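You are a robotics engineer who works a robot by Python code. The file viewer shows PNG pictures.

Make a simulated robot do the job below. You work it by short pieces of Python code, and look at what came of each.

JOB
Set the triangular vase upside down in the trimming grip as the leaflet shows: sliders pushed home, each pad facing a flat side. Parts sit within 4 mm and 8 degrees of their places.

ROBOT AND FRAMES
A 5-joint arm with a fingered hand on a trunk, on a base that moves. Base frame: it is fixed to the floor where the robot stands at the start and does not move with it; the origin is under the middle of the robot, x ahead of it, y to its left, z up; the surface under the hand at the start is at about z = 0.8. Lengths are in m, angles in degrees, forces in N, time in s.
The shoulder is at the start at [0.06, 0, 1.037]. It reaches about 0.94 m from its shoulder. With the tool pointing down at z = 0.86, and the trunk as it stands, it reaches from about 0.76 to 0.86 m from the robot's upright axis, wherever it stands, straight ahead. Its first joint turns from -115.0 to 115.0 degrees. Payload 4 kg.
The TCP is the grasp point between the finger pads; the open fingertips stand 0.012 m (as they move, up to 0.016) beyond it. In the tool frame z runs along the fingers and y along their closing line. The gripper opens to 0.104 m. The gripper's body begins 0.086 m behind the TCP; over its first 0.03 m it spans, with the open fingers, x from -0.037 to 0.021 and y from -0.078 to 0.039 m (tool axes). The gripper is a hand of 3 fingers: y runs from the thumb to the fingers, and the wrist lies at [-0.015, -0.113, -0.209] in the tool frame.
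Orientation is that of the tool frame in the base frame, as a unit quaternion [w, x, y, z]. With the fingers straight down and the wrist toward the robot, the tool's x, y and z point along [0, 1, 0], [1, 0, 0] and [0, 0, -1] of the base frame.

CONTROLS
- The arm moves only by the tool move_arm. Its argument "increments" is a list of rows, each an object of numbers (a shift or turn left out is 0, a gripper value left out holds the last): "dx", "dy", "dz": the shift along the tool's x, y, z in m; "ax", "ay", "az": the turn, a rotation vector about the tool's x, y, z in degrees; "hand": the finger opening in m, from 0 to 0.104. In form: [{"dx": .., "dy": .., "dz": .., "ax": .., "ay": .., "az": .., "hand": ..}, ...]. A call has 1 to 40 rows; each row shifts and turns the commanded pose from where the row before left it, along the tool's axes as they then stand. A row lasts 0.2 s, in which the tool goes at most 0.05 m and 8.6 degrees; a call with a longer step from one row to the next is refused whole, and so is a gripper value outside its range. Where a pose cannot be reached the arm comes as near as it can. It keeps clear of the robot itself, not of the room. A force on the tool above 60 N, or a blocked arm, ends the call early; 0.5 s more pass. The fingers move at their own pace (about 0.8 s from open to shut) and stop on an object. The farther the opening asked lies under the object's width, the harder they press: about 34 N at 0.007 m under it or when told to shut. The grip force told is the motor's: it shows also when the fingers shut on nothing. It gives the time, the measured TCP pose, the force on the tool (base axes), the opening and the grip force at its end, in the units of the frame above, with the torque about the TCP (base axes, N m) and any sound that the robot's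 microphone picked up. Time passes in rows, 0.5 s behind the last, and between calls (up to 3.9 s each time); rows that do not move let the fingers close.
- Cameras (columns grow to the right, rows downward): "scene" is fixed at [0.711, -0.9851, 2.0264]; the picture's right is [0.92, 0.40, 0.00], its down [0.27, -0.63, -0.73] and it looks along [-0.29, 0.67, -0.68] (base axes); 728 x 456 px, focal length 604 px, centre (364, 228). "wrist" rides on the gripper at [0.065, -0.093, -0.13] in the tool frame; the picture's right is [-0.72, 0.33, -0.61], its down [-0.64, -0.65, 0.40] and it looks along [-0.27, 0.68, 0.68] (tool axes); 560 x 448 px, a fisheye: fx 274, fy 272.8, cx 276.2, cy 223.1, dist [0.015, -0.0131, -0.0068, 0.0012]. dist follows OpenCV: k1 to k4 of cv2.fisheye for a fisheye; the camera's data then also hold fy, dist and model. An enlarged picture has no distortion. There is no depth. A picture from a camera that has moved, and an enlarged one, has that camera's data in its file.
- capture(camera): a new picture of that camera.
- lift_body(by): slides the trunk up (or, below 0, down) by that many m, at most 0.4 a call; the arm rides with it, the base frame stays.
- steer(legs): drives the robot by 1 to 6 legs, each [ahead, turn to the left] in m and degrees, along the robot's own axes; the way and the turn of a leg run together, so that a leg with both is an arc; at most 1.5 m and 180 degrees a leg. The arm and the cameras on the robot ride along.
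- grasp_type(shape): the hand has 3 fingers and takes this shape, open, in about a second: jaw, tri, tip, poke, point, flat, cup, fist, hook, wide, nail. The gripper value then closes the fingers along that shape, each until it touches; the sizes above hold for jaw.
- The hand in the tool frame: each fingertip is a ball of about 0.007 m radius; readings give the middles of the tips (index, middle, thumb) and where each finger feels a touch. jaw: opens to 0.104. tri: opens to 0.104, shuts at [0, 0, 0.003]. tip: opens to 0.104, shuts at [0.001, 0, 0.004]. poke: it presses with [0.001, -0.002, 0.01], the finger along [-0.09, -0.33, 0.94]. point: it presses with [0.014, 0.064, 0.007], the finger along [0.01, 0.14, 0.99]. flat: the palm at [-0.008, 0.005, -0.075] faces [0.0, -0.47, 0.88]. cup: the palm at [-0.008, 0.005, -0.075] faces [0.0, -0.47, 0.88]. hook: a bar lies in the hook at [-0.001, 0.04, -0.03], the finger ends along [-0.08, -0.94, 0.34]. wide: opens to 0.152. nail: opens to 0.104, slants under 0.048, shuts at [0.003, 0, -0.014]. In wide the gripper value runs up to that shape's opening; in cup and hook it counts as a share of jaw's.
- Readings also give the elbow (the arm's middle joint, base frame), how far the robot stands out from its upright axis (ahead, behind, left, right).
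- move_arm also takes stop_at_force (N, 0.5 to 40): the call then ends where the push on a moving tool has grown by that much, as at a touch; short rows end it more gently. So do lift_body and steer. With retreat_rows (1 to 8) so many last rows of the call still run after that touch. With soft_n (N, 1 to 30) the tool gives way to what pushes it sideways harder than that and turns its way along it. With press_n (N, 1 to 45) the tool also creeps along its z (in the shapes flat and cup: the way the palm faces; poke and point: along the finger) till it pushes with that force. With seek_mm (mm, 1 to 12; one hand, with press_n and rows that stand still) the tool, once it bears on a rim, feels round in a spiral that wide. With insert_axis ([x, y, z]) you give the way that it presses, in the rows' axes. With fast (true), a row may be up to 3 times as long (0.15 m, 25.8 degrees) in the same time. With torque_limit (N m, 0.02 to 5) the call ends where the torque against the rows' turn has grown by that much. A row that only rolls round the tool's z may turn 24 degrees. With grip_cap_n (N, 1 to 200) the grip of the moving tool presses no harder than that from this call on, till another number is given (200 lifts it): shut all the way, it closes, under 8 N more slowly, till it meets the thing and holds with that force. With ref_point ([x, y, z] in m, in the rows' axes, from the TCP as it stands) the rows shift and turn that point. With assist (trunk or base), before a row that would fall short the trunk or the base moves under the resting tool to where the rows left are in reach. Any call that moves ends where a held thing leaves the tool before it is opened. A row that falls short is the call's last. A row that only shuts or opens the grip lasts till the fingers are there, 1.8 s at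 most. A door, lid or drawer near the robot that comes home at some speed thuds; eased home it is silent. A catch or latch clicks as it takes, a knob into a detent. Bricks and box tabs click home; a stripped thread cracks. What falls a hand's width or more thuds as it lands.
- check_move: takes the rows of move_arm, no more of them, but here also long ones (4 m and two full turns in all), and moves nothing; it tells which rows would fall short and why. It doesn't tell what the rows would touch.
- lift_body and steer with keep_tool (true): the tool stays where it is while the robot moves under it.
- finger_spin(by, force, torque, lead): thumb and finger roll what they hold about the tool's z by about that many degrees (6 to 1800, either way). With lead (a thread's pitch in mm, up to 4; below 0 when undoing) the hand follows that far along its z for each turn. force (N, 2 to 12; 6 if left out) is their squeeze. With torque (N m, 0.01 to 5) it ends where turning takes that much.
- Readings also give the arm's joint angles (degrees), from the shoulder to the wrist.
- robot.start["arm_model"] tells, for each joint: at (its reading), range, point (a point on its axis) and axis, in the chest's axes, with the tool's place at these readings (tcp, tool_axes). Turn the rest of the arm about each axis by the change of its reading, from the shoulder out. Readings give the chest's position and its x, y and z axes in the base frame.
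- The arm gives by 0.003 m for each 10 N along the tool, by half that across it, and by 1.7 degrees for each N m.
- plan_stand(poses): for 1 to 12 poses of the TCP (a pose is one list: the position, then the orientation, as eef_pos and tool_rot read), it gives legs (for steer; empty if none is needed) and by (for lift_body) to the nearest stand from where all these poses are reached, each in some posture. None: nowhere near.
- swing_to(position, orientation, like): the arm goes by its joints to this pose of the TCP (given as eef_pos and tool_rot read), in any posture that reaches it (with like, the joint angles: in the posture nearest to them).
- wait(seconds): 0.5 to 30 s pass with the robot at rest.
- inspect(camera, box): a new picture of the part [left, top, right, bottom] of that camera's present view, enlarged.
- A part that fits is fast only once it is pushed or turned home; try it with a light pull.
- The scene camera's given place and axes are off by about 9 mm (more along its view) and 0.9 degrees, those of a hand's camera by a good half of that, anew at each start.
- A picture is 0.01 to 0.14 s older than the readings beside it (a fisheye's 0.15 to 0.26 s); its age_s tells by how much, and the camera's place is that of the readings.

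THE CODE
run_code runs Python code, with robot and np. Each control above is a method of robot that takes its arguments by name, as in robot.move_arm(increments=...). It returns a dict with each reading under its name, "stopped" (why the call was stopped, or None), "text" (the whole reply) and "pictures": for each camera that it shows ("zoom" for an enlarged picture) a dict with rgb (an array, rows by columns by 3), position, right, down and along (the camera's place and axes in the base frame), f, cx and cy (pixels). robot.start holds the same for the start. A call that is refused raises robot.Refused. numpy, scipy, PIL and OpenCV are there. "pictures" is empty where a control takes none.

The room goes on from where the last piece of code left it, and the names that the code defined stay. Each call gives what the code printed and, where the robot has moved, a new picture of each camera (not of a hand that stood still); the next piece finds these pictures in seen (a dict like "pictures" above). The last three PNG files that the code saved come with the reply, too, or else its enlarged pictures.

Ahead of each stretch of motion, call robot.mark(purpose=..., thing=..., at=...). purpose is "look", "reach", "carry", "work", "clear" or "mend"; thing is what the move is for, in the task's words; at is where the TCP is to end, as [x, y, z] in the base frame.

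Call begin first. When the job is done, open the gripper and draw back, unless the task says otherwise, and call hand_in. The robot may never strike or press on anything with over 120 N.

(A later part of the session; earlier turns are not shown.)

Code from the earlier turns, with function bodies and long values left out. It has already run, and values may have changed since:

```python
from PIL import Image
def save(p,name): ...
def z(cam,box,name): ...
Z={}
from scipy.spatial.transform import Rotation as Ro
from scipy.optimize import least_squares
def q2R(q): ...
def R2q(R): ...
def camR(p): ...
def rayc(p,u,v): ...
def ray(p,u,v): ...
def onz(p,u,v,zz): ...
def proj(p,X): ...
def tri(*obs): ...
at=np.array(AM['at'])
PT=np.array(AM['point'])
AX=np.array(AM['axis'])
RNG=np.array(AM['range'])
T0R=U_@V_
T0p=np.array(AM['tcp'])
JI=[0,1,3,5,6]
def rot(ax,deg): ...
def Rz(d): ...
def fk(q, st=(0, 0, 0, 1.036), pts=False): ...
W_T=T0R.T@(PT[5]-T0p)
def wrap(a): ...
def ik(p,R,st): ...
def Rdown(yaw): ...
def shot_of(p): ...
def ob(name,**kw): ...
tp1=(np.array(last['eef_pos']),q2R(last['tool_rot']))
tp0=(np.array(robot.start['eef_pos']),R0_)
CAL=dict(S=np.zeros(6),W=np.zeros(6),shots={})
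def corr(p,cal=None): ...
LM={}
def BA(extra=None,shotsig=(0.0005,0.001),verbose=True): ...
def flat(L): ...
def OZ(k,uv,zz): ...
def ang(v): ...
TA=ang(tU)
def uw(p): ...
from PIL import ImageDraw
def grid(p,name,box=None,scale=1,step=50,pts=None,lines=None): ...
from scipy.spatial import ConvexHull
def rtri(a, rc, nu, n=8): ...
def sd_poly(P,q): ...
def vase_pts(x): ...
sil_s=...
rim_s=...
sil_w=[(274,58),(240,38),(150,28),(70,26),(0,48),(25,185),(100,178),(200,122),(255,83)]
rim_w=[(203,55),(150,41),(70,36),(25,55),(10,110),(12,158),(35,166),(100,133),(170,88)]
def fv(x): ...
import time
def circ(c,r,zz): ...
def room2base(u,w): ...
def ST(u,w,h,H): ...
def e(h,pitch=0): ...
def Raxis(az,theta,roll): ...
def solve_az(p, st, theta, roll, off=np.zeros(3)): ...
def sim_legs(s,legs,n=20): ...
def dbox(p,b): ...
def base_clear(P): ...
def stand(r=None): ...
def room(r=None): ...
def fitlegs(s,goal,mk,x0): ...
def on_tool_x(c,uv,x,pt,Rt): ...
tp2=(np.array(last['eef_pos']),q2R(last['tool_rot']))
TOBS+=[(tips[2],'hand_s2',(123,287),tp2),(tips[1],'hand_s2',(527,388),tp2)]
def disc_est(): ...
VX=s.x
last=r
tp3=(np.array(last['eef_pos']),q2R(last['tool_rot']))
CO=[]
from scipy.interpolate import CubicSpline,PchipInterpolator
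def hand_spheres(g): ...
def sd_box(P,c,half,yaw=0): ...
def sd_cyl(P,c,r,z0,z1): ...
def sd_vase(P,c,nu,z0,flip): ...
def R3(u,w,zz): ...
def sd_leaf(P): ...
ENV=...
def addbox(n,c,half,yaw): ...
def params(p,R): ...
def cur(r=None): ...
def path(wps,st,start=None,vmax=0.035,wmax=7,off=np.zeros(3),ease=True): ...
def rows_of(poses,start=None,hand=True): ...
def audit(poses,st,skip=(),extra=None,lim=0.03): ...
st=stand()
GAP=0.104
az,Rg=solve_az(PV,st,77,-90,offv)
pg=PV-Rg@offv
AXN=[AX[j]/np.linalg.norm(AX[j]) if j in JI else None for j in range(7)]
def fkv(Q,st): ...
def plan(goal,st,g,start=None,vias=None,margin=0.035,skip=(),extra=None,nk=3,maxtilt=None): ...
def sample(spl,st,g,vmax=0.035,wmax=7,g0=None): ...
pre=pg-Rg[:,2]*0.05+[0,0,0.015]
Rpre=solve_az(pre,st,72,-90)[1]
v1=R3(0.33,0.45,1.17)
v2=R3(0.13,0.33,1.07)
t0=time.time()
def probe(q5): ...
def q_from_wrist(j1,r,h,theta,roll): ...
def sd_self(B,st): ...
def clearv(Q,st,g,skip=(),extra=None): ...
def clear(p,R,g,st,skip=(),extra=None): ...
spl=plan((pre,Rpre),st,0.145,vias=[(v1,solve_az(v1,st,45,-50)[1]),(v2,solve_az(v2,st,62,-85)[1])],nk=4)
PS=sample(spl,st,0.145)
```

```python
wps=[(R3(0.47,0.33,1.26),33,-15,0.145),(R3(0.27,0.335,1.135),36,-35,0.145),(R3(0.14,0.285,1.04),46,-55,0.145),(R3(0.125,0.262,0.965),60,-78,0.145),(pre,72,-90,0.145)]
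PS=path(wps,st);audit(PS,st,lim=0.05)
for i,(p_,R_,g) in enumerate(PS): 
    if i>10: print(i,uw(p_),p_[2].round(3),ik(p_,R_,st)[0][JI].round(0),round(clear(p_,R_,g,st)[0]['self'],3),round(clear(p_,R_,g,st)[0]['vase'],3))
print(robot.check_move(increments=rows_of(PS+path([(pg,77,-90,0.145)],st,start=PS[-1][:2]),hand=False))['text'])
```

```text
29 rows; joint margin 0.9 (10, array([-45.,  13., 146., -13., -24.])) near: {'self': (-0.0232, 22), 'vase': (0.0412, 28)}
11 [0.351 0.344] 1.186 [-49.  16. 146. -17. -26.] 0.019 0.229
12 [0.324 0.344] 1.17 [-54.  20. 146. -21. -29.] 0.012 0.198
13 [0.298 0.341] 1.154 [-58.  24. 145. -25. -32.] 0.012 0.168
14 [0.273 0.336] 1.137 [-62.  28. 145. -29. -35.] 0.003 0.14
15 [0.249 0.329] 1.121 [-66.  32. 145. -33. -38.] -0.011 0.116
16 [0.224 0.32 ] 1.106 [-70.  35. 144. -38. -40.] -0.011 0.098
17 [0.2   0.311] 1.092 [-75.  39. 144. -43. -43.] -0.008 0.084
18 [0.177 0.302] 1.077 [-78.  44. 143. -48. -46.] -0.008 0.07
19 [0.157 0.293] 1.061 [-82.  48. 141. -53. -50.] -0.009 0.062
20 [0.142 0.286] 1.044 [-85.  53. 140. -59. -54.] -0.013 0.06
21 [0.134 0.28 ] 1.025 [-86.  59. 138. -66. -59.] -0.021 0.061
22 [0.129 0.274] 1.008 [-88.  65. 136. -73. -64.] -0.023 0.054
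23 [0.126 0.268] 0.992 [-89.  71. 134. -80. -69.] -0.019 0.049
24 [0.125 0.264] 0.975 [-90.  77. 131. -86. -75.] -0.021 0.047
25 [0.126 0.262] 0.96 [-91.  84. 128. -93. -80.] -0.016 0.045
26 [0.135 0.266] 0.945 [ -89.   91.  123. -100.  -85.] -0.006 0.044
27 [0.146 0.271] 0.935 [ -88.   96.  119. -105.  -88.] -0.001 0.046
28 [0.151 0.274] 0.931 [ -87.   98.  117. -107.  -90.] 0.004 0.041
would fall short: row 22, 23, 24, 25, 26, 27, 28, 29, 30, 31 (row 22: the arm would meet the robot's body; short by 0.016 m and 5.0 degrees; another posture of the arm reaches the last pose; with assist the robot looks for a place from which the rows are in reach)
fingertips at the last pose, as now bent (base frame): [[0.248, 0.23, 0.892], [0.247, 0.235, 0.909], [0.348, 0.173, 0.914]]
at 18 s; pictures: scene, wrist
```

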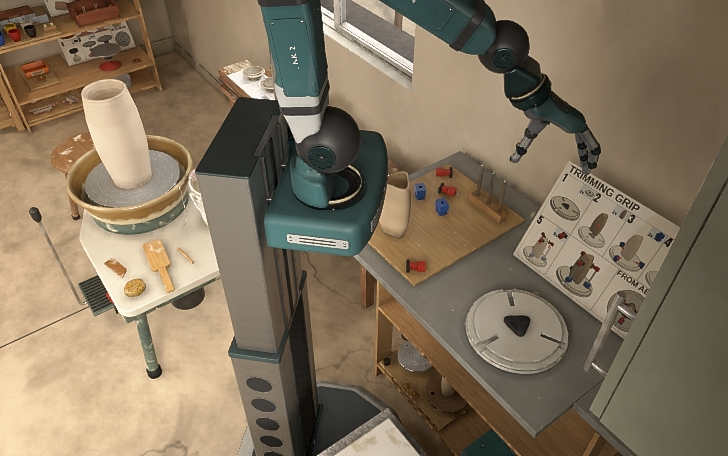

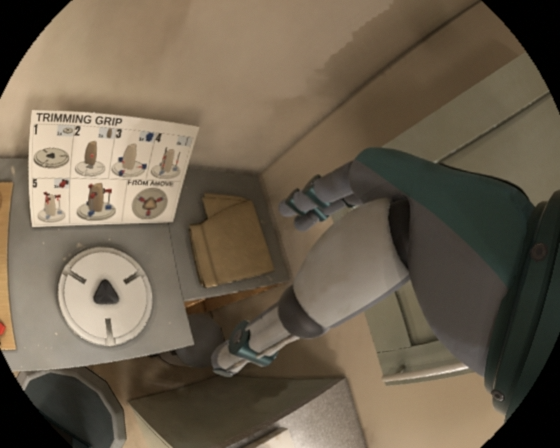

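```python
wps=[(R3(0.47,0.34,1.26),33,-15,0.145),(R3(0.265,0.36,1.135),35,-32,0.145),(R3(0.13,0.305,1.035),42,-50,0.145),(R3(0.105,0.272,0.955),53,-70,0.145),(pre+[0,0,-0.008],72,-90,0.145)]
PS=path(wps,st);audit(PS,st,lim=0.05)
t=robot.check_move(increments=rows_of(PS+path([(pg,77,-90,0.145)],st,start=PS[-1][:2]),hand=False))['text'];print(t)
for i,(p_,R_,g) in enumerate(PS): 
    if i>10: print(i,uw(p_),p_[2].round(3),ik(p_,R_,st)[0][JI].round(0),round(clear(p_,R_,g,st)[0]['self'],3),round(clear(p_,R_,g,st)[0]['vase'],3))
def short(r): print({k:r[k] for k in ['stopped','clock','eef_pos','wrist_force','torque','finger_gap','finger_force','fingertips','joint angles','chest position']},[l for l in r['text'].split('\n') if not any(l.startswith(k) for k in ['clock','eef_pos','tool_rot','wrist_force','torque','finger_gap','finger_force','shape','fingertips','joint angles','elbow','trunk travel','robot x','stands out','chest'])])
def run(poses,hand=True,start=None,**kw):
    global last,GAP
    r=robot.move_arm(increments=rows_of(poses,start,hand),**kw);last=r;short(r);p,R=cur()
    if hand: GAP=poses[-1][2]
    print('pos err mm',((p-poses[-1][0])*1000).round(1),'rot err',np.degrees(Ro.from_matrix(R@poses[-1][1].T).as_rotvec()).round(2));return r
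if 'every row' in t:
    robot.mark(purpose='reach',thing='triangular vase',at=pre.round(3).tolist())
    last=robot.grasp_type(shape='wide');short(last)
    r=run(PS[:15])
```

```text
29 rows; joint margin 2.7 (0, array([ -2., -15., 136.,  23.,  -0.])) near: {'self': (0.0004, 26), 'vase': (0.0291, 23)}
every row is in reach
fingertips at the last pose, as now bent (base frame): [[0.248, 0.229, 0.892], [0.247, 0.234, 0.909], [0.348, 0.173, 0.914]]
11 [0.342 0.366] 1.183 [-50.  19. 142. -15. -25.] 0.04 0.23
12 [0.311 0.367] 1.165 [-55.  23. 141. -18. -27.] 0.038 0.197
13 [0.282 0.364] 1.147 [-59.  27. 140. -22. -30.] 0.038 0.165
14 [0.255 0.357] 1.128 [-64.  31. 140. -26. -33.] 0.023 0.133
15 [0.227 0.347] 1.11 [-68.  35. 139. -30. -36.] 0.017 0.105
16 [0.2   0.337] 1.093 [-72.  39. 139. -34. -39.] 0.018 0.085
17 [0.174 0.326] 1.076 [-77.  43. 138. -39. -42.] 0.021 0.07
18 [0.151 0.316] 1.058 [-80.  47. 136. -43. -45.] 0.024 0.063
19 [0.132 0.306] 1.039 [-83.  52. 135. -48. -49.] 0.022 0.062
20 [0.12  0.298] 1.017 [-86.  57. 133. -55. -54.] 0.015 0.045
21 [0.112 0.289] 0.995 [-88.  63. 131. -61. -59.] 0.011 0.033
22 [0.106 0.28 ] 0.974 [-90.  69. 129. -68. -64.] 0.008 0.03
23 [0.105 0.273] 0.957 [-91.  75. 127. -75. -69.] 0.002 0.029
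24 [0.108 0.269] 0.945 [-91.  81. 125. -82. -74.] 0.002 0.03
25 [0.117 0.268] 0.934 [-91.  87. 122. -90. -80.] 0.001 0.033
26 [0.13  0.269] 0.926 [-90.  93. 119. -98. -85.] 0.0 0.037
27 [0.144 0.272] 0.923 [ -88.   97.  117. -104.  -88.] 0.007 0.043
28 [0.151 0.274] 0.923 [ -87.   99.  115. -107.  -90.] 0.004 0.041
{'stopped': None, 'clock': 18.5, 'eef_pos': [0.6783, -0.1042, 1.4], 'wrist_force': [0.3, -0.2, -0.4], 'torque': [0.01, 0.02, 0.02], 'finger_gap': 0.1484, 'finger_force': 0.0, 'fingertips': [[0.0064, 0.0818, -0.0133], [-0.0107, 0.0824, -0.0119], [0.0005, -0.0828, -0.0133]], 'joint angles': [-0.8, -15.8, 0.0, 135.2, 0.0, 23.5, 0.7], 'chest position': [0.2533, -0.2337, 1.4143]} []
{'stopped': None, 'clock': 22.1, 'eef_pos': [0.4018, 0.1747, 1.1293], 'wrist_force': [-0.1, 0.9, -0.2], 'torque': [-0.02, 0.02, 0.0], 'finger_gap': 0.1446, 'finger_force': 0.0, 'fingertips': [[0.0061, 0.0781, -0.0117], [-0.0112, 0.0796, -0.0094], [0.0, -0.08, -0.0107]], 'joint angles': [-63.6, 30.6, 0.0, 140.1, 0.0, -25.7, -33.1], 'chest position': [0.2537, -0.2339, 1.4143]} ["joints allow a turn about the tool's z of: [0.0, 0.0]"]
pos err mm [ 0.4 -1.5  1.5] rot err [-0.18  0.03 -0.03]
at 22 s; pictures: scene, wrist
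```

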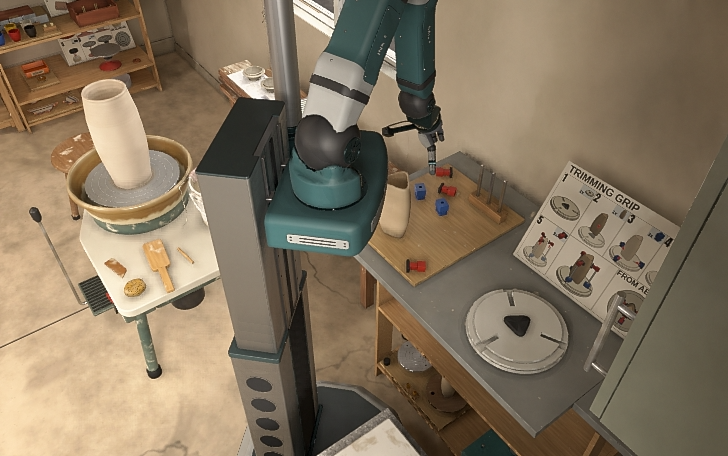

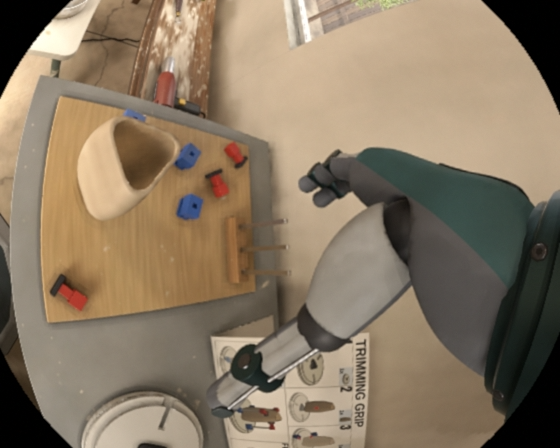

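```python
Z['W4']=seen['wrist'];tp4=cur();tips4=np.array(last['fingertips'])
def zg(key,cam,box,name,scale=1.6,pts=None,lines=None,crop=None,step=50):
    r=robot.inspect(camera=cam,box=box);Z[key]=r['pictures']['zoom'];c=corr(Z[key])
    grid(Z[key],name,crop,scale,step,pts=None if pts is None else proj(c,np.array(pts)),lines=None if lines is None else [proj(c,np.array(L)) for L in lines]);return c
rings,rim=vase_pts(VX)
zg('vase_w4','wrist',[72,105,188,225],'a.png',lines=[np.vstack([r_,r_[:1]]) for r_ in [rings[0],rings[10],rings[-1],rim]])
zg('parts_w4','wrist',[170,138,255,225],'b.png',pts=[LM['s1h'],[0.3075,0.3844,0.848]])
zg('cam_s4','scene',[375,85,465,185],'c.png',1.3,pts=np.vstack([tips4,[[0.065,-0.093,-0.13]]])@tp4[1].T+tp4[0])
```

```text
at 22 s; pictures: a.png, b.png, c.png
```

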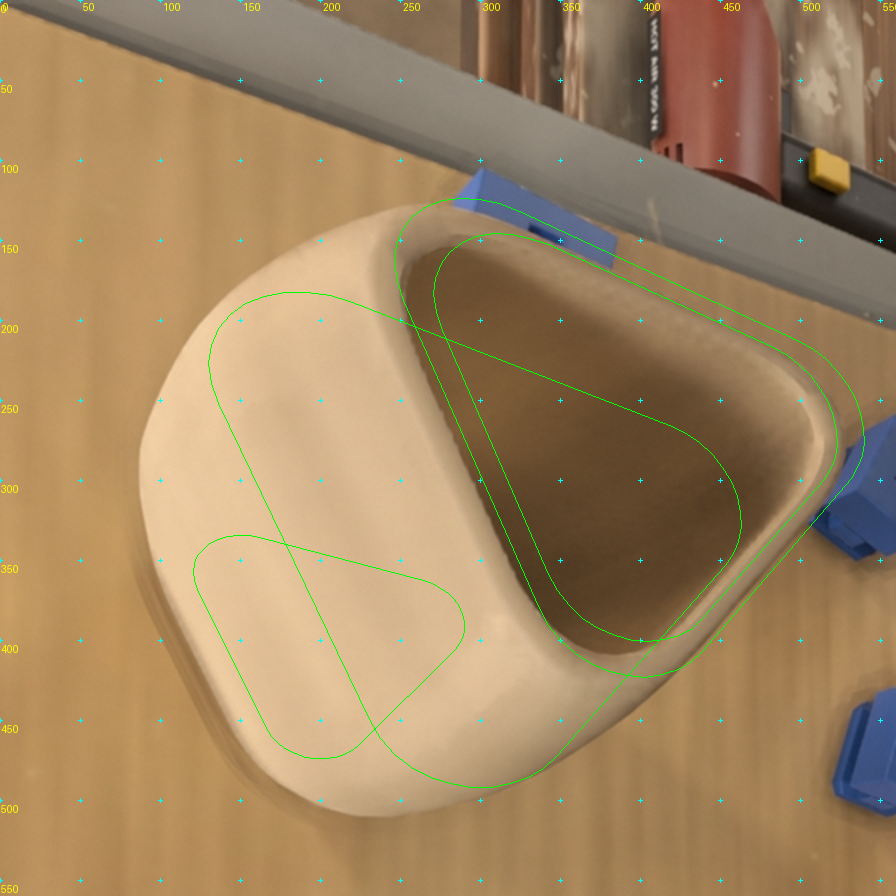

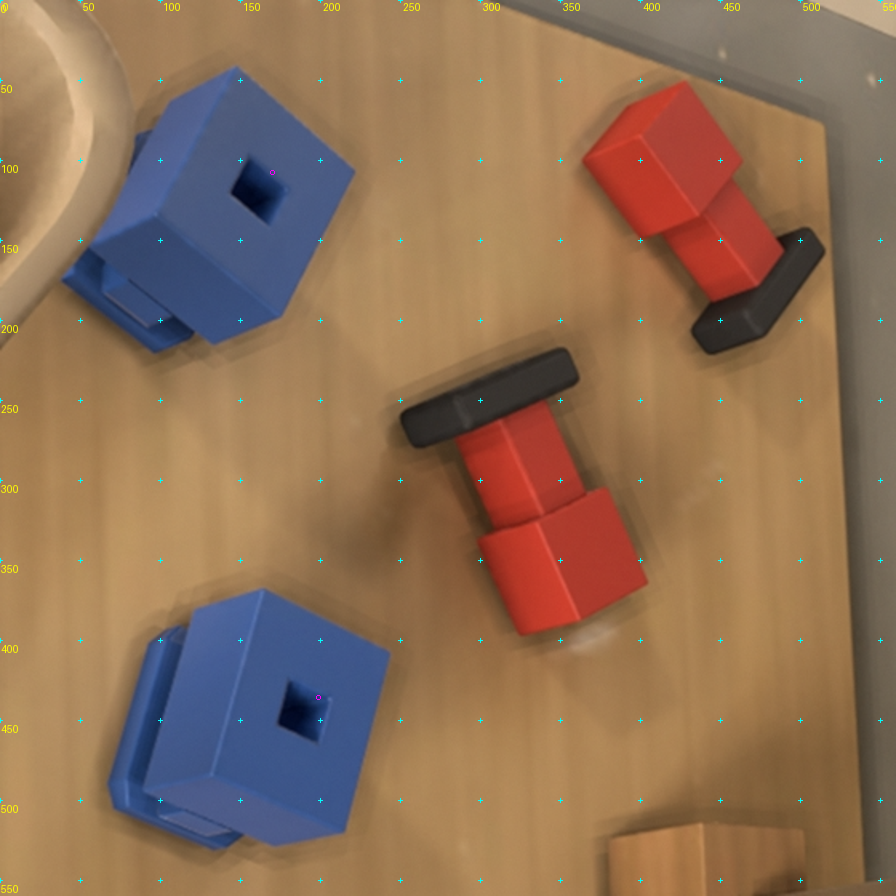

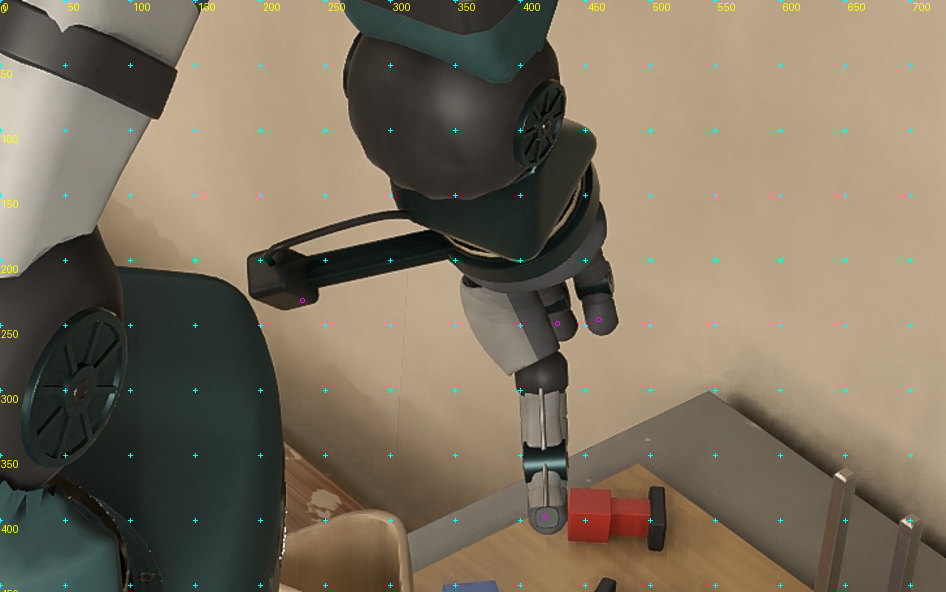

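```python
zg('pad_w4','wrist',[42,268,100,326],'a.png',pts=[LM['p1a'],LM['p1b'],LM['b1']])
zg('rack_w4','wrist',[218,208,300,298],'b.png',pts=[LM['rod1'],LM['rod2'],LM['rod3'],LM['b4']])
zg('slotA_w4','wrist',[140,385,195,440],'c.png',pts=[LM[n] for n in ['Ai1','Ai2','Ao1','Ao2']])
```

```text
at 22 s; pictures: a.png, b.png, c.png
```

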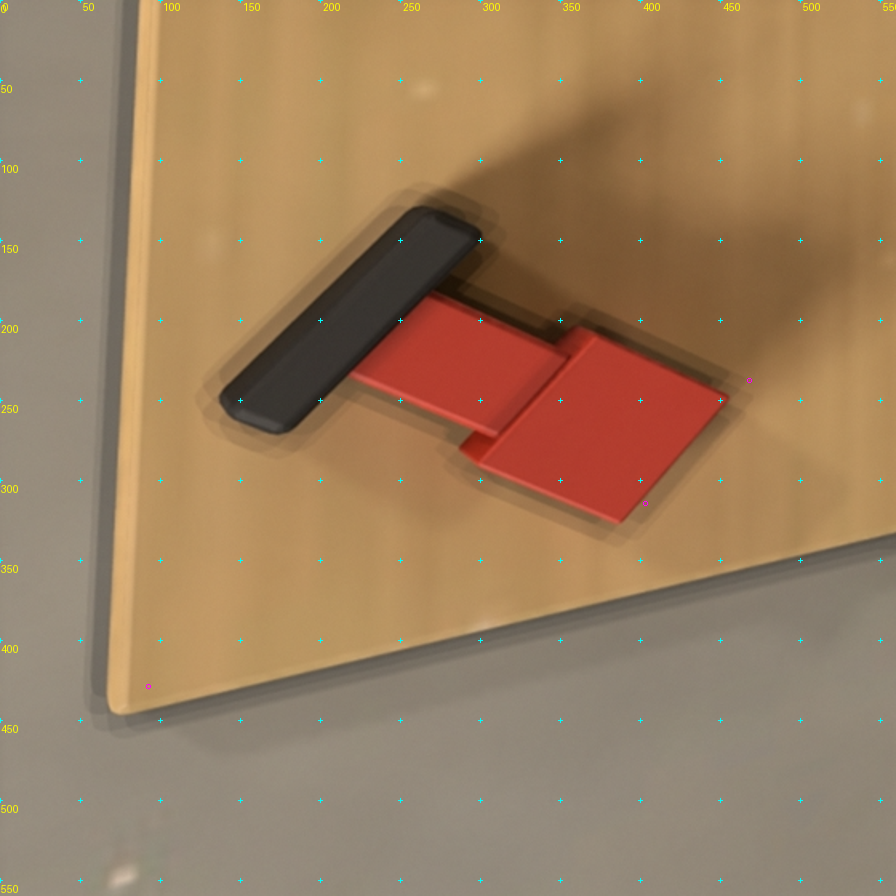

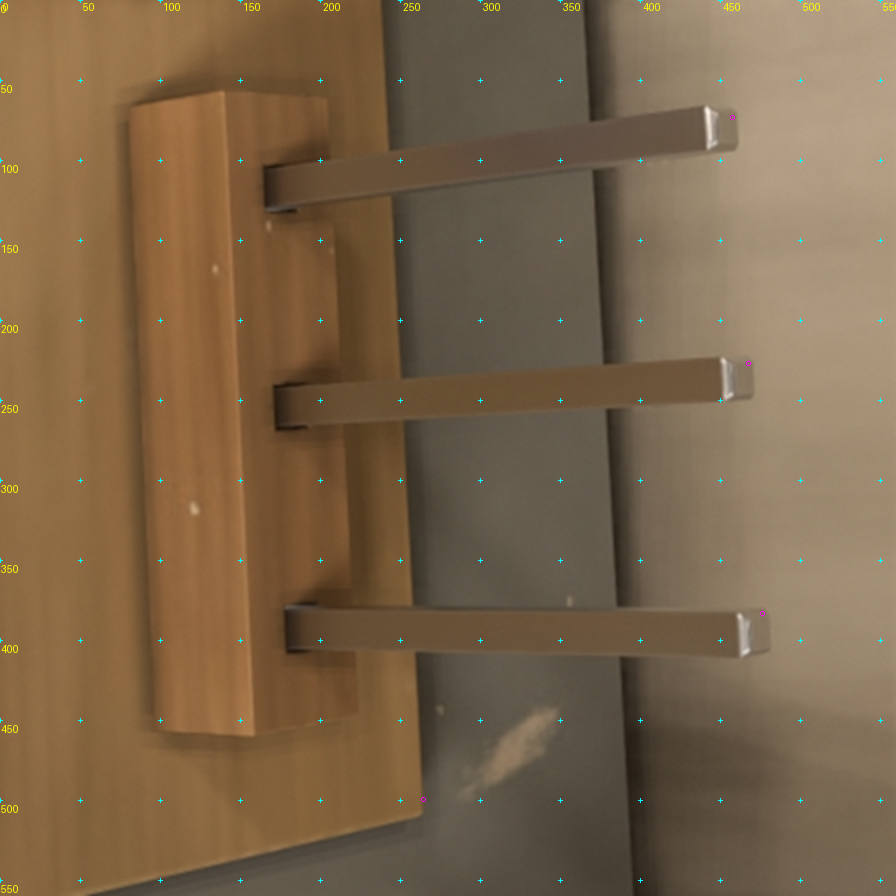

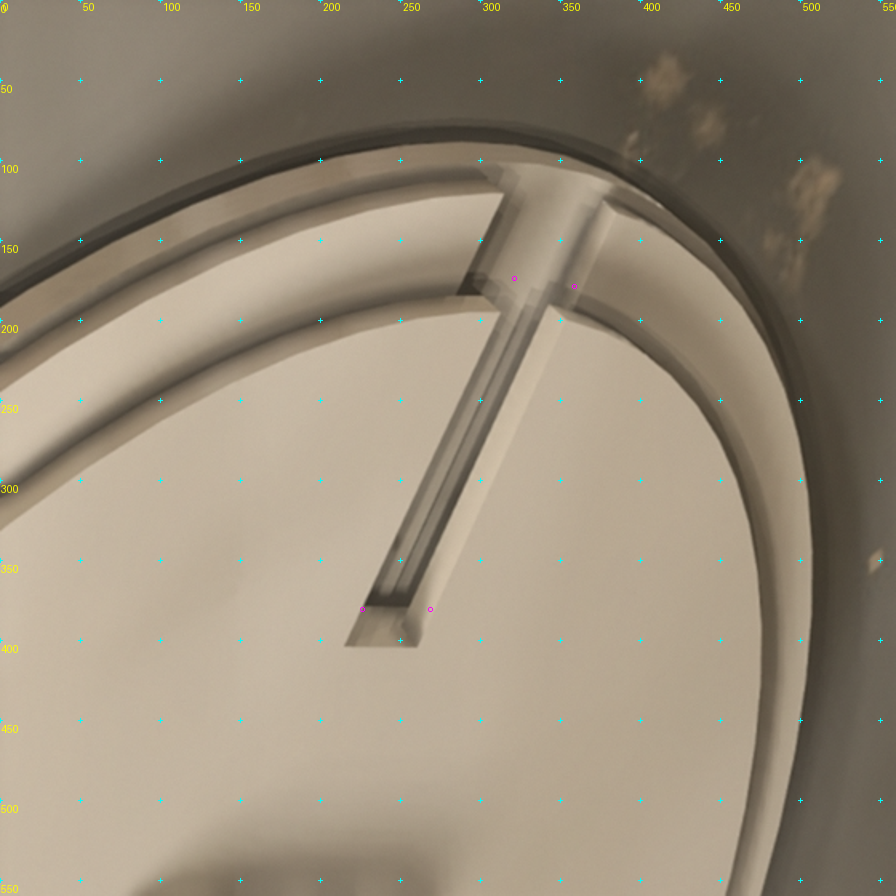

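```python
ob('Ai1',slotA_w4=(216,403));ob('Ai2',slotA_w4=(261,403));ob('Ao1',slotA_w4=(314,195));ob('Ao2',slotA_w4=(352,199))
ob('b1',pad_w4=(81,443));ob('p1a',pad_w4=(455,248));ob('p1b',pad_w4=(388,325))
ob('rod1',rack_w4=(453,80));ob('rod2',rack_w4=(463,236));ob('rod3',rack_w4=(473,395));ob('b4',rack_w4=(263,508))
for i,(a,b) in enumerate(zip([(349,293),(418,280),(456,336),(386,351)],[(165,368),(243,407),(215,520),(133,485)])): ob('s1_%d'%i,sl_s1=a,parts_w4=b)
for i,(a,b) in enumerate(zip([(183,166),(255,161),(273,218),(199,224)],[(148,42),(221,108),(175,198),(99,134)])): ob('s2_%d'%i,sl_s1=a,parts_w4=b)
ob('s1h',parts_w4=(190,444));ob('b3',parts_w4=(515,77),rack_s=(200,52))
TOBS+=[(tips4[2],'cam_s4',(421,397),tp4),(tips4[0],'cam_s4',(430,249),tp4),(tips4[1],'cam_s4',(462,244),tp4)]
def flat(L):
    zz=np.array([L[n][2] for n in L if n[0] in 'ABC' and len(n)==3]);zs=np.array([L[n][2] for n in L if n[:2] in('s1','s2')])
    return np.r_[(zz-zz.mean())/0.0005,(zs-zs.mean())/0.0005,(L['b1'][2]-L['b4'][2])/0.0005,(L['b1'][2]-L['b3'][2])/0.0005,(L['rod1'][2]-L['rod3'][2])/0.001]
BA(flat,shotsig=(0.0007,0.002));print(CAL['shots'])
for n in LM: 
    if n[0] not in 'ABC': print(n,LM[n])
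DC,DA,rr=disc_est();print(DC,DA,rr);BZ=LM['b1'][2]
sil_4=[(265,127),(200,146),(150,180),(110,228),(88,280),(92,335),(115,392),(155,467),(190,500),(235,510),(290,501),(350,476),(400,440),(450,393),(510,324),(526,285),(520,245),(495,218),(400,177),(300,135)]
rim_4=[(252,180),(262,158),(290,154),(262,222),(295,300),(325,368),(350,397),(385,408),(410,399),(460,345),(505,285)]
def fv(x):
    rings,rim=vase_pts(x);allp=np.vstack(rings);r=[]
    for c,sil,rm,s in[(corr(Z['vase_s1']),sil_s,rim_s,1),(corr(Z['vase_w1b']),sil_w,rim_w,5),(corr(Z['vase_w4']),sil_4,rim_4,2)]:
        uv=proj(c,allp);hull=uv[ConvexHull(uv).vertices];r+=[sd_poly(hull,np.array(q))/s for q in sil];ur=proj(c,rim);r+=[sd_poly(ur,np.array(q))/s for q in rm]
    r+=[(x[8]-x[10]-0.004)/0.002,(x[4]-2*x[5]+x[6]+0.006)/0.005,(x[5]-2*x[6]+x[7]+0.004)/0.005,(x[6]-2*x[7]+x[8]+0.004)/0.005]
    return np.array(r)
s=least_squares(fv,VX,x_scale=[.001,.001,1,.001,.001,.001,.001,.001,.001,.02,.001,.02],loss='soft_l1');VX=s.x;print(VX,s.cost,fv(VX).round(1))
rings,rim=vase_pts(VX)
for k,n,cr,sc in[('vase_s1','a.png',[150,0,450,456],2),('vase_w4','b.png',None,1.5)]:
    grid(Z[k],n,cr,sc,0,lines=[proj(corr(Z[k]),np.vstack([r_,r_[:1]])) for r_ in rings[::4]+[rim]])
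```

```text
res ('Ao2', 'disc_w1', (120, 174)) [ 1.9 -0.7]
  res ('t1', 'counter', (265, 58)) [-0.2  1.8]
  res ('lf', 'W1', (103, 197)) [-0.6  1.9]
  res ('s2_3', 'sl_s1', (199, 224)) [ 1.9 -0. ]
S [-0.0017  0.0005 -0.0035 -0.0099  0.0057  0.0012] W [-0.0003  0.0045  0.0055 -0.0003  0.0063 -0.0053] cost 44.707289068871475
{'w0': array([ 0.0002,  0.    , -0.0008,  0.0006, -0.0003,  0.0006]), 'w1': array([-0.0003,  0.0001,  0.0003, -0.0011,  0.0013, -0.0021]), 'w2': array([-0.0001,  0.0001, -0.    , -0.0014, -0.0006,  0.0006]), 'w3': array([ 0.0003, -0.    ,  0.0006,  0.0019,  0.0003,  0.0001])}
b1 [0.4169 0.0383 0.8108]
b4 [0.6305 0.4072 0.8109]
cnt [ 0.5051 -0.3822  0.9112]
lf [0.632  0.2584 0.8065]
p1a [0.4205 0.1092 0.834 ]
p1b [0.4286 0.0898 0.8328]
rod1 [0.4776 0.4202 0.9586]
rod2 [0.5162 0.3982 0.9584]
rod3 [0.5545 0.3755 0.9586]
s1h [0.392  0.3392 0.8507]
t1 [ 0.7986 -0.2506  0.7973]
b3 [0.3377 0.5779 0.8107]
s1_0 [0.3702 0.3431 0.8507]
s1_1 [0.3906 0.3611 0.8505]
s1_2 [0.4139 0.3351 0.8508]
s1_3 [0.3935 0.3168 0.8509]
s2_0 [0.2884 0.388  0.8507]
s2_1 [0.3119 0.402  0.8506]
s2_2 [0.3299 0.3724 0.8507]
s2_3 [0.3065 0.3585 0.8508]
[ 0.699  -0.0005  0.831 ] -5.407765061109198 [np.float64(0.0579), np.float64(0.0583), np.float64(0.0585), np.float64(0.1053), np.float64(0.1056), np.float64(0.1052)]
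[  0.2952   0.2065 -97.3118   0.1915   0.021    0.0329   0.037    0.0367   0.0305   0.5335   0.0265   0.559 ] 40.58568150714831 [-0.2 -2.7 -0.4  0.9  1.2 -0.4  0.4  0.3 -2.2  0.4  4.  -0.9 -2.1 -1.7  3.4 -0.4  1.   0.4 -0.2  1.5  2.4 -0.1 -0.1  0.2  0.5  0.5  0.1  0.2 -0.8 -1.5 -0.7
  0.1 -0.7  0.8  1.1  0.9 -0.3  0.9  1.1 -1.4  0.1 -0.2  0.3  0.3  0.7 -0.7  0.3 -0.3 -0.2  0.3  0.1  0.2 -0.8 -2.2 -1.8 -0.1 -0.4 -0.4 -0.3 -0.2 -1.1 -0.8
  0.  -1.1  0.3 -0.7  0.3  0.8 -0.3 -0.7 -0.6  1.7  2.  -1.6  0.4  1.  -0.5 -2.   0.3  1.1 -2.4  0.1  0.8  1.   0.9  0.  -2.4 -2.9 -3.2  0.  -0.4 -0.1 -0.4]
at 22 s; pictures: a.png, b.png
```

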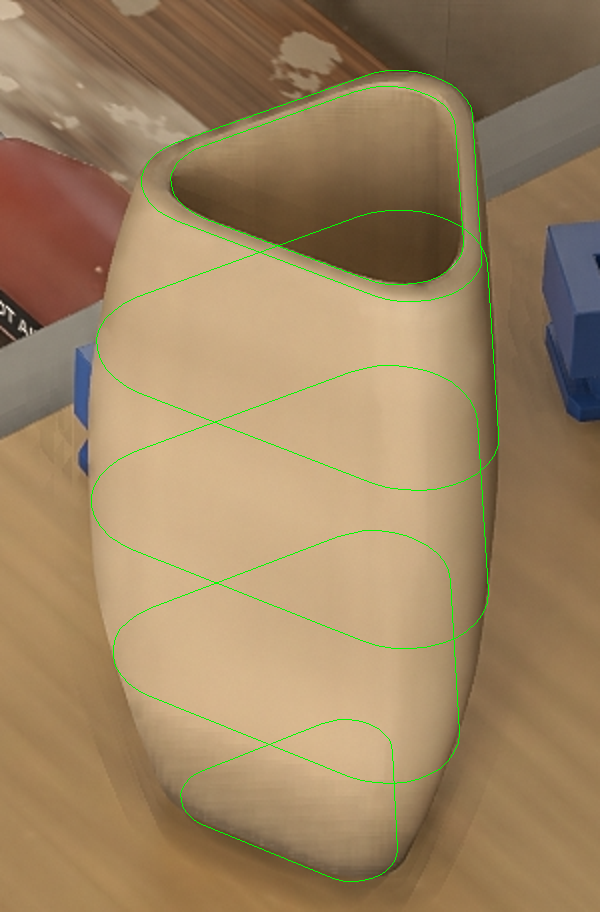

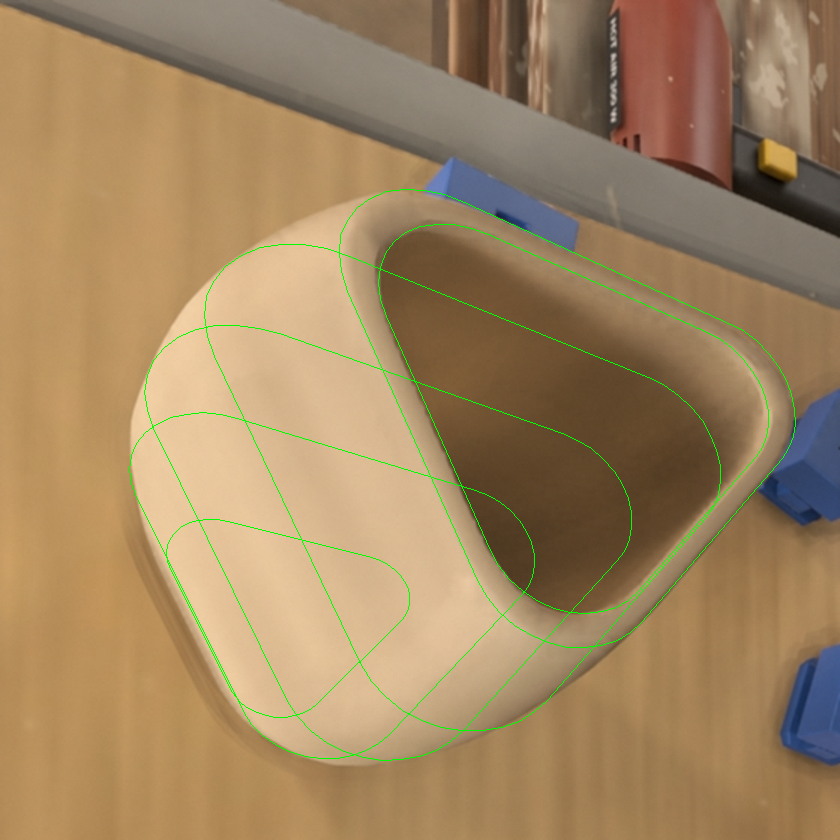

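```python
VPROF=CubicSpline([0,.25,.5,.75,1],VX[4:9]);VH=VX[3]
ENV['table']=lambda P:sd_box(P,R3(0.6,0.48,0.4),[0.645,0.29,0.40],TA);ENV['board']=lambda P:sd_box(P,R3(0.155,0.465,0.8),[0.18,0.22,0.011],TA)
ENV['disc']=lambda P:np.minimum(sd_cyl(P,DC,0.106,0.8,0.831),sd_cyl(P,DC,0.125,0.8,0.823))
print('s3 far edge',OZ('vase_w4',(303,104),.8507),OZ('vase_w4',(386,148),.8507),uw(OZ('vase_w4',(303,104),.8507)),ang(OZ('vase_w4',(386,148),.8507)-OZ('vase_w4',(303,104),.8507))-TA)
st=stand();PV=np.r_[VX[:2],0.906];offv=np.array([0,0.007,0.009])
az,Rg=solve_az(PV,st,77,-90,offv);pg=PV-Rg@offv
pre=pg-Rg[:,2]*0.04+[0,0,0.006]
wps=[(R3(0.13,0.303,1.035),42,-50,0.145),(R3(0.105,0.27,0.955),53,-70,0.145),(pre,73,-90,0.145)]
PS=path(wps,st,vmax=0.03,wmax=6);audit(PS,st,lim=0.05)
t=robot.check_move(increments=rows_of(PS+path([(pg,77,-90,0.145)],st,start=PS[-1][:2])))['text'];print(t)
if 'every row' in t: r=run(PS)
```

```text
s3 far edge [0.1966 0.2962 0.8507] [0.2193 0.3226 0.8507] [0.017 0.355] 80.19648761865719
18 rows; joint margin 7.1 (0, array([-65.,  31., 140., -26., -34.])) near: {'self': (-0.001, 13), 'vase': (0.0258, 11)}
every row is in reach
fingertips at the last pose, as now bent (base frame): [[0.224, 0.225, 0.892], [0.223, 0.23, 0.909], [0.36, 0.15, 0.919]]
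{'stopped': None, 'clock': 26.1, 'eef_pos': [0.2755, 0.1642, 0.9208], 'wrist_force': [-0.5, -0.8, -0.4], 'torque': [0.01, 0.02, 0.0], 'finger_gap': 0.1446, 'finger_force': 0.1, 'fingertips': [[0.0061, 0.0781, -0.0117], [-0.0112, 0.0796, -0.0094], [0.0, -0.08, -0.0107]], 'joint angles': [-86.2, 99.9, 0.0, 113.9, 0.0, -106.9, -90.2], 'chest position': [0.2536, -0.2335, 1.4143]} ["joints allow a turn about the tool's z of: [10.0, -10.0]"]
pos err mm [-1.1  2.5 -0.9] rot err [ 0.17 -0.15 -0.04]
at 26 s; pictures: scene, wrist
```

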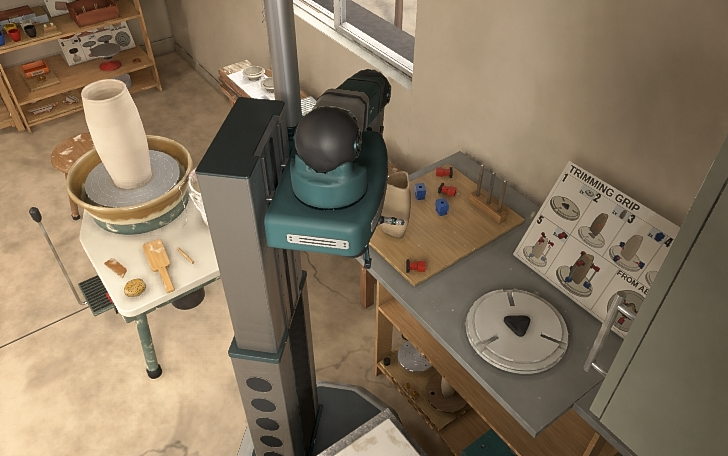

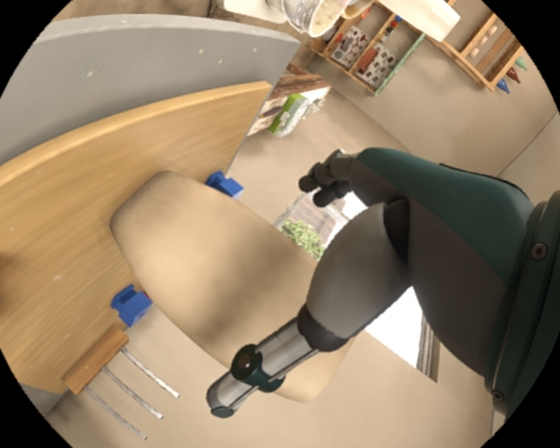

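```python
Z['W5']=seen['wrist'];tp5=cur();tips5=np.array(last['fingertips'])
def camtool(k,tp): return tp[1].T@(Z[k]['position']-tp[0]),np.degrees(Ro.from_matrix(CO[0][1].T@tp[1].T@camR(Z[k])).as_rotvec())
print(camtool('W4',tp4),camtool('W5',tp5),fk(last['joint angles'],stand())[0]-tp5[0])
cl=lambda r_:np.vstack([r_,r_[:1]])
zg('vase_w5','wrist',[100,160,350,410],'a.png',lines=[cl(r_) for r_ in rings[::4]],pts=[LM[n] for n in LM if n[:2]=='s1' or n[:3]=='rod']+list(tips5@tp5[1].T+tp5[0]))
zg('s3_w5','wrist',[198,160,252,210],'b.png',1.3)
zg('s1_w5','wrist',[102,278,162,334],'c.png',1.3,pts=[LM[n] for n in LM if n[:2]=='s1'])
```

```text
(array([ 0.0639, -0.0951, -0.1292]), array([ 0.1783, -0.0833, -0.0221])) (array([ 0.0641, -0.0958, -0.1293]), array([ 0.1788, -0.1131, -0.0255])) [ 0.0012 -0.0005  0.0002]
at 26 s; pictures: a.png, b.png, c.png
```

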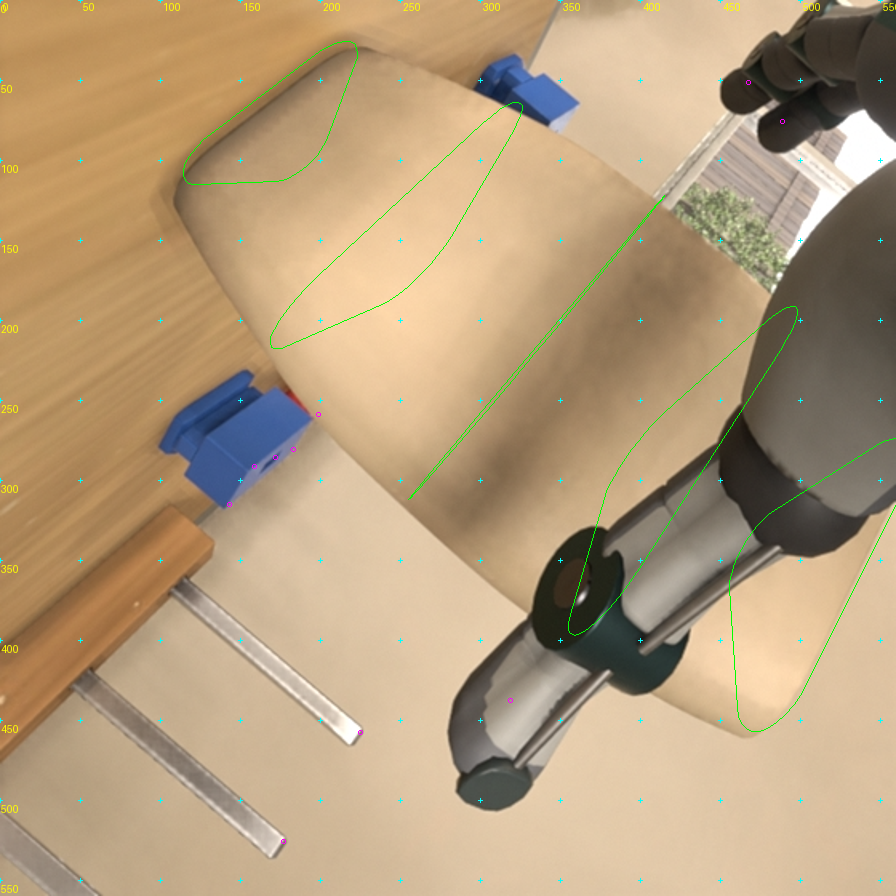

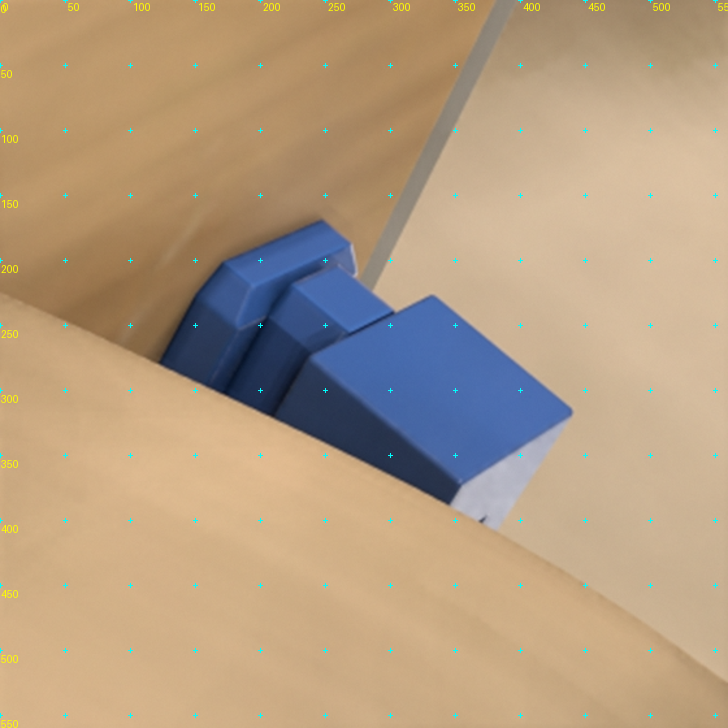

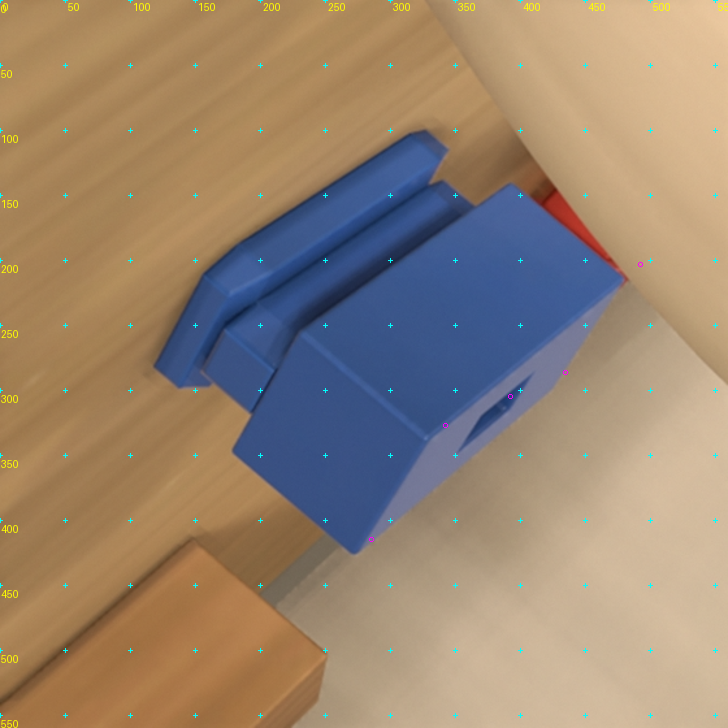

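```python
TPS={'W0':tp0,'W1':tp1,'W2':tp2,'W3':tp3,'W4':tp4,'W5':tp5}
for k,(p_,R_) in TPS.items():
    d=Z[k]['position']-(p_+R_@np.array([0.065,-0.093,-0.13]));print(k,'world',(d*1000).round(1),'tool',(R_.T@d*1000).round(1),Z[k]['age_s'])
for i in range(3):
    r=robot.capture(camera='wrist');print(r['pictures']['wrist']['position'],r['pictures']['wrist']['along'],r.get('eef_pos'))
print(last['eef_pos'],Z['W5']['position'],Z['vase_w5']['position'])
```

```text
W0 world [2.5 0.7 0.1] tool [ 0.7  2.5 -0. ] 0.164
W1 world [ 2.7 -1.2 -0.2] tool [-1.2  2.7  0.2] 0.161
W2 world [ 2.5  0.9 -0.3] tool [0.5 2.5 0.3] 0.162
W3 world [2.8 0.8 0.7] tool [ 0.   2.9 -0.7] 0.186
W4 world [ 1.8 -1.7 -0.2] tool [-1.1 -2.1  0.8] 0.182
W5 world [ 2.7 -0.3  1.2] tool [-0.9 -2.8  0.7] 0.158
[ 0.3058 -0.0057  0.9061] [-0.3169  0.9482 -0.0201] None
[ 0.3058 -0.0057  0.9061] [-0.3169  0.9482 -0.0201] None
[ 0.3058 -0.0057  0.9061] [-0.3169  0.9482 -0.0201] None
[0.2755, 0.1642, 0.9208] [ 0.3058 -0.0057  0.9061] [ 0.3058 -0.0057  0.9061]
at 26 s; pictures: none, as the robot has not moved
```

```python
CNOM=np.array([0.065,-0.093,-0.13]);EB=np.array([0.0025,-0.0001,0.0003])
CR=Ro.from_matrix([tp[1].T@camR(Z[k]) for k,tp in TPS.items()]).mean().as_matrix()
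def hand_from_cam(p):
    R=camR(p)@CR.T;U,_,V=np.linalg.svd(R);R=U@V;return np.array(p['position'])-R@CNOM,R
def fuse(tp,pic):
    p2,R2=hand_from_cam(pic);return (tp[0]+EB+p2)/2,Ro.from_matrix([tp[1],R2]).mean().as_matrix()
def cur(r=None):
    r=r or last;tp=(np.array(r['eef_pos']),q2R(r['tool_rot']));pic=r['pictures'].get('wrist')
    return fuse(tp,pic) if pic else (tp[0]+EB,tp[1])
def stand(r=None):
    r=r or last;c=np.array(r['chest position']);ax=np.array(r['chest axes']);return (c[0]+0.0015,c[1],ang(ax[0]),c[2]+0.0005)
key2w={'tipsA':'W1','tipsB':'W1','hand_s1':'W1','vase_s':'W0','hand_s2':'W2','cam_s4':'W4'}
TOBS[:]=[(t,k,uv,hand_from_cam(Z[key2w[k]]) if k.startswith('tips') else fuse(TPS[key2w[k]],Z[key2w[k]])) for t,k,uv,tp in TOBS]
h5=hand_from_cam(Z['W5']);TOBS+=[(tips5[0],'vase_w5',(464,57),h5),(tips5[1],'vase_w5',(487,81),h5),(tips5[2],'vase_w5',(313,455),h5)]
ob('s1_0',s1_w5=(479,213));ob('s1_3',s1_w5=(328,336));ob('s1_2',s1_w5=(272,424));ob('rod1',vase_w5=(222,461));ob('rod2',vase_w5=(173,530))
BA(flat,shotsig=(0.0007,0.002));print(CAL['shots']);DC,DA,rr=disc_est();print(DC,DA,LM['b1'],LM['s1h']);BZ=LM['b1'][2]
sil_5=[(225,29),(260,39),(300,60),(350,88),(410,123),(480,178),(109,122),(135,170),(170,225),(220,287),(260,327),(325,380),(420,440),(467,461),(502,434),(530,375),(160,71),(200,41)]
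def fv(x):
    rings,rim=vase_pts(x);allp=np.vstack(rings);r=[]
    for c,sil,rm,s in[(corr(Z['vase_s1']),sil_s,rim_s,1.5),(corr(Z['vase_w1b']),sil_w,rim_w,6),(corr(Z['vase_w4']),sil_4,rim_4,2.5),(corr(Z['vase_w5']),sil_5,[],1.5)]:
        uv=proj(c,allp);hull=uv[ConvexHull(uv).vertices];r+=[sd_poly(hull,np.array(q))/s for q in sil];ur=proj(c,rim);r+=[sd_poly(ur,np.array(q))/s for q in rm]
    r+=[(x[8]-x[10]-0.004)/0.002,(x[4]-2*x[5]+x[6]+0.006)/0.005,(x[5]-2*x[6]+x[7]+0.004)/0.005,(x[6]-2*x[7]+x[8]+0.004)/0.005]
    return np.array(r)
s=least_squares(fv,VX,x_scale=[.001,.001,1,.001,.001,.001,.001,.001,.001,.02,.001,.02],loss='soft_l1');VX=s.x;print(VX,s.cost,fv(VX)[-22:].round(1))
VPROF=CubicSpline([0,.25,.5,.75,1],VX[4:9]);VH=VX[3];rings,rim=vase_pts(VX)
st=stand();PV=np.r_[VX[:2],BZ+0.095];offv=np.array([0,0.007,0.009]);az,Rg=solve_az(PV,st,77,-90,offv);pg=PV-Rg@offv
sec=(rings[8]-pg)@Rg;print('az',az-TA,'section in tool: y',sec[:,1].min(),sec[:,1].max(),'z',sec[:,2].min(),sec[:,2].max(),'corner at',sec[sec[:,1].argmin()])
im=Image.new('RGB',(700,700),'white');d=ImageDraw.Draw(im);T=lambda y,zz:(350+y*3500,450+zz*3500)
for rg in rings[6:11]: d.polygon([T(*q[1:]) for q in (rg-pg)@Rg],outline='red')
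for x,y,zz,rd in hand_spheres(0.094): a,b=T(y,zz);d.ellipse([a-rd*3500,b-rd*3500,a+rd*3500,b+rd*3500],outline='blue')
im.save('a.png')
```

```text
res ('Ao2', 'disc_w1', (120, 174)) [ 2.  -0.7]
  res ('lf', 'W1', (103, 197)) [-0.6  1.9]
  res ('b1', 'gap', (161, 133)) [-1.9 -1.1]
  res ('s2_3', 'sl_s1', (199, 224)) [1.8 0. ]
  res (array([ 0.0001, -0.059 ,  0.0027]), 'tipsB', (220, 365)) [ 0.6 -2.3]
S [ 0.002   0.0011 -0.0044 -0.0099  0.0043  0.0016] W [ 0.0004  0.0044  0.0062  0.0002  0.0061 -0.0051] cost 45.62426602801027
{'w0': array([ 0.0001, -0.0002, -0.0006,  0.0009, -0.0002,  0.0009]), 'w1': array([-0.0001, -0.0002,  0.0005, -0.001 ,  0.0011, -0.002 ]), 'w2': array([-0.0001,  0.    ,  0.0001, -0.0011, -0.    ,  0.0007]), 'w3': array([ 0.0002,  0.0007,  0.0003,  0.0004, -0.0003, -0.0006]), 'w4': array([-0.0002, -0.    , -0.    ,  0.0009,  0.0001,  0.0003])}
[ 0.7006 -0.0007  0.8309] -5.397552426289114 [0.4182 0.038  0.8105] [0.3933 0.3394 0.8501]
[  0.2964   0.2066 -97.3927   0.1914   0.0219   0.0327   0.0374   0.0369   0.0307   0.5459   0.0264   0.5596] 42.40623751442324 [ 0.1  1.3 -1.3 -2.3  0.1  1.7  0.7 -0.8 -0.3  0.4  0.4 -0.8 -0.6 -0.6  1.3  0.5 -6.3 -6.3  0.1 -0.1 -0.2 -0.4]
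az 127.77338622587219 section in tool: y -0.04656683811608191 0.047830875562903816 z -0.037957458617862566 0.059537794570042823 corner at [ 0.0075 -0.0466  0.0046]
at 26 s; pictures: a.png
```

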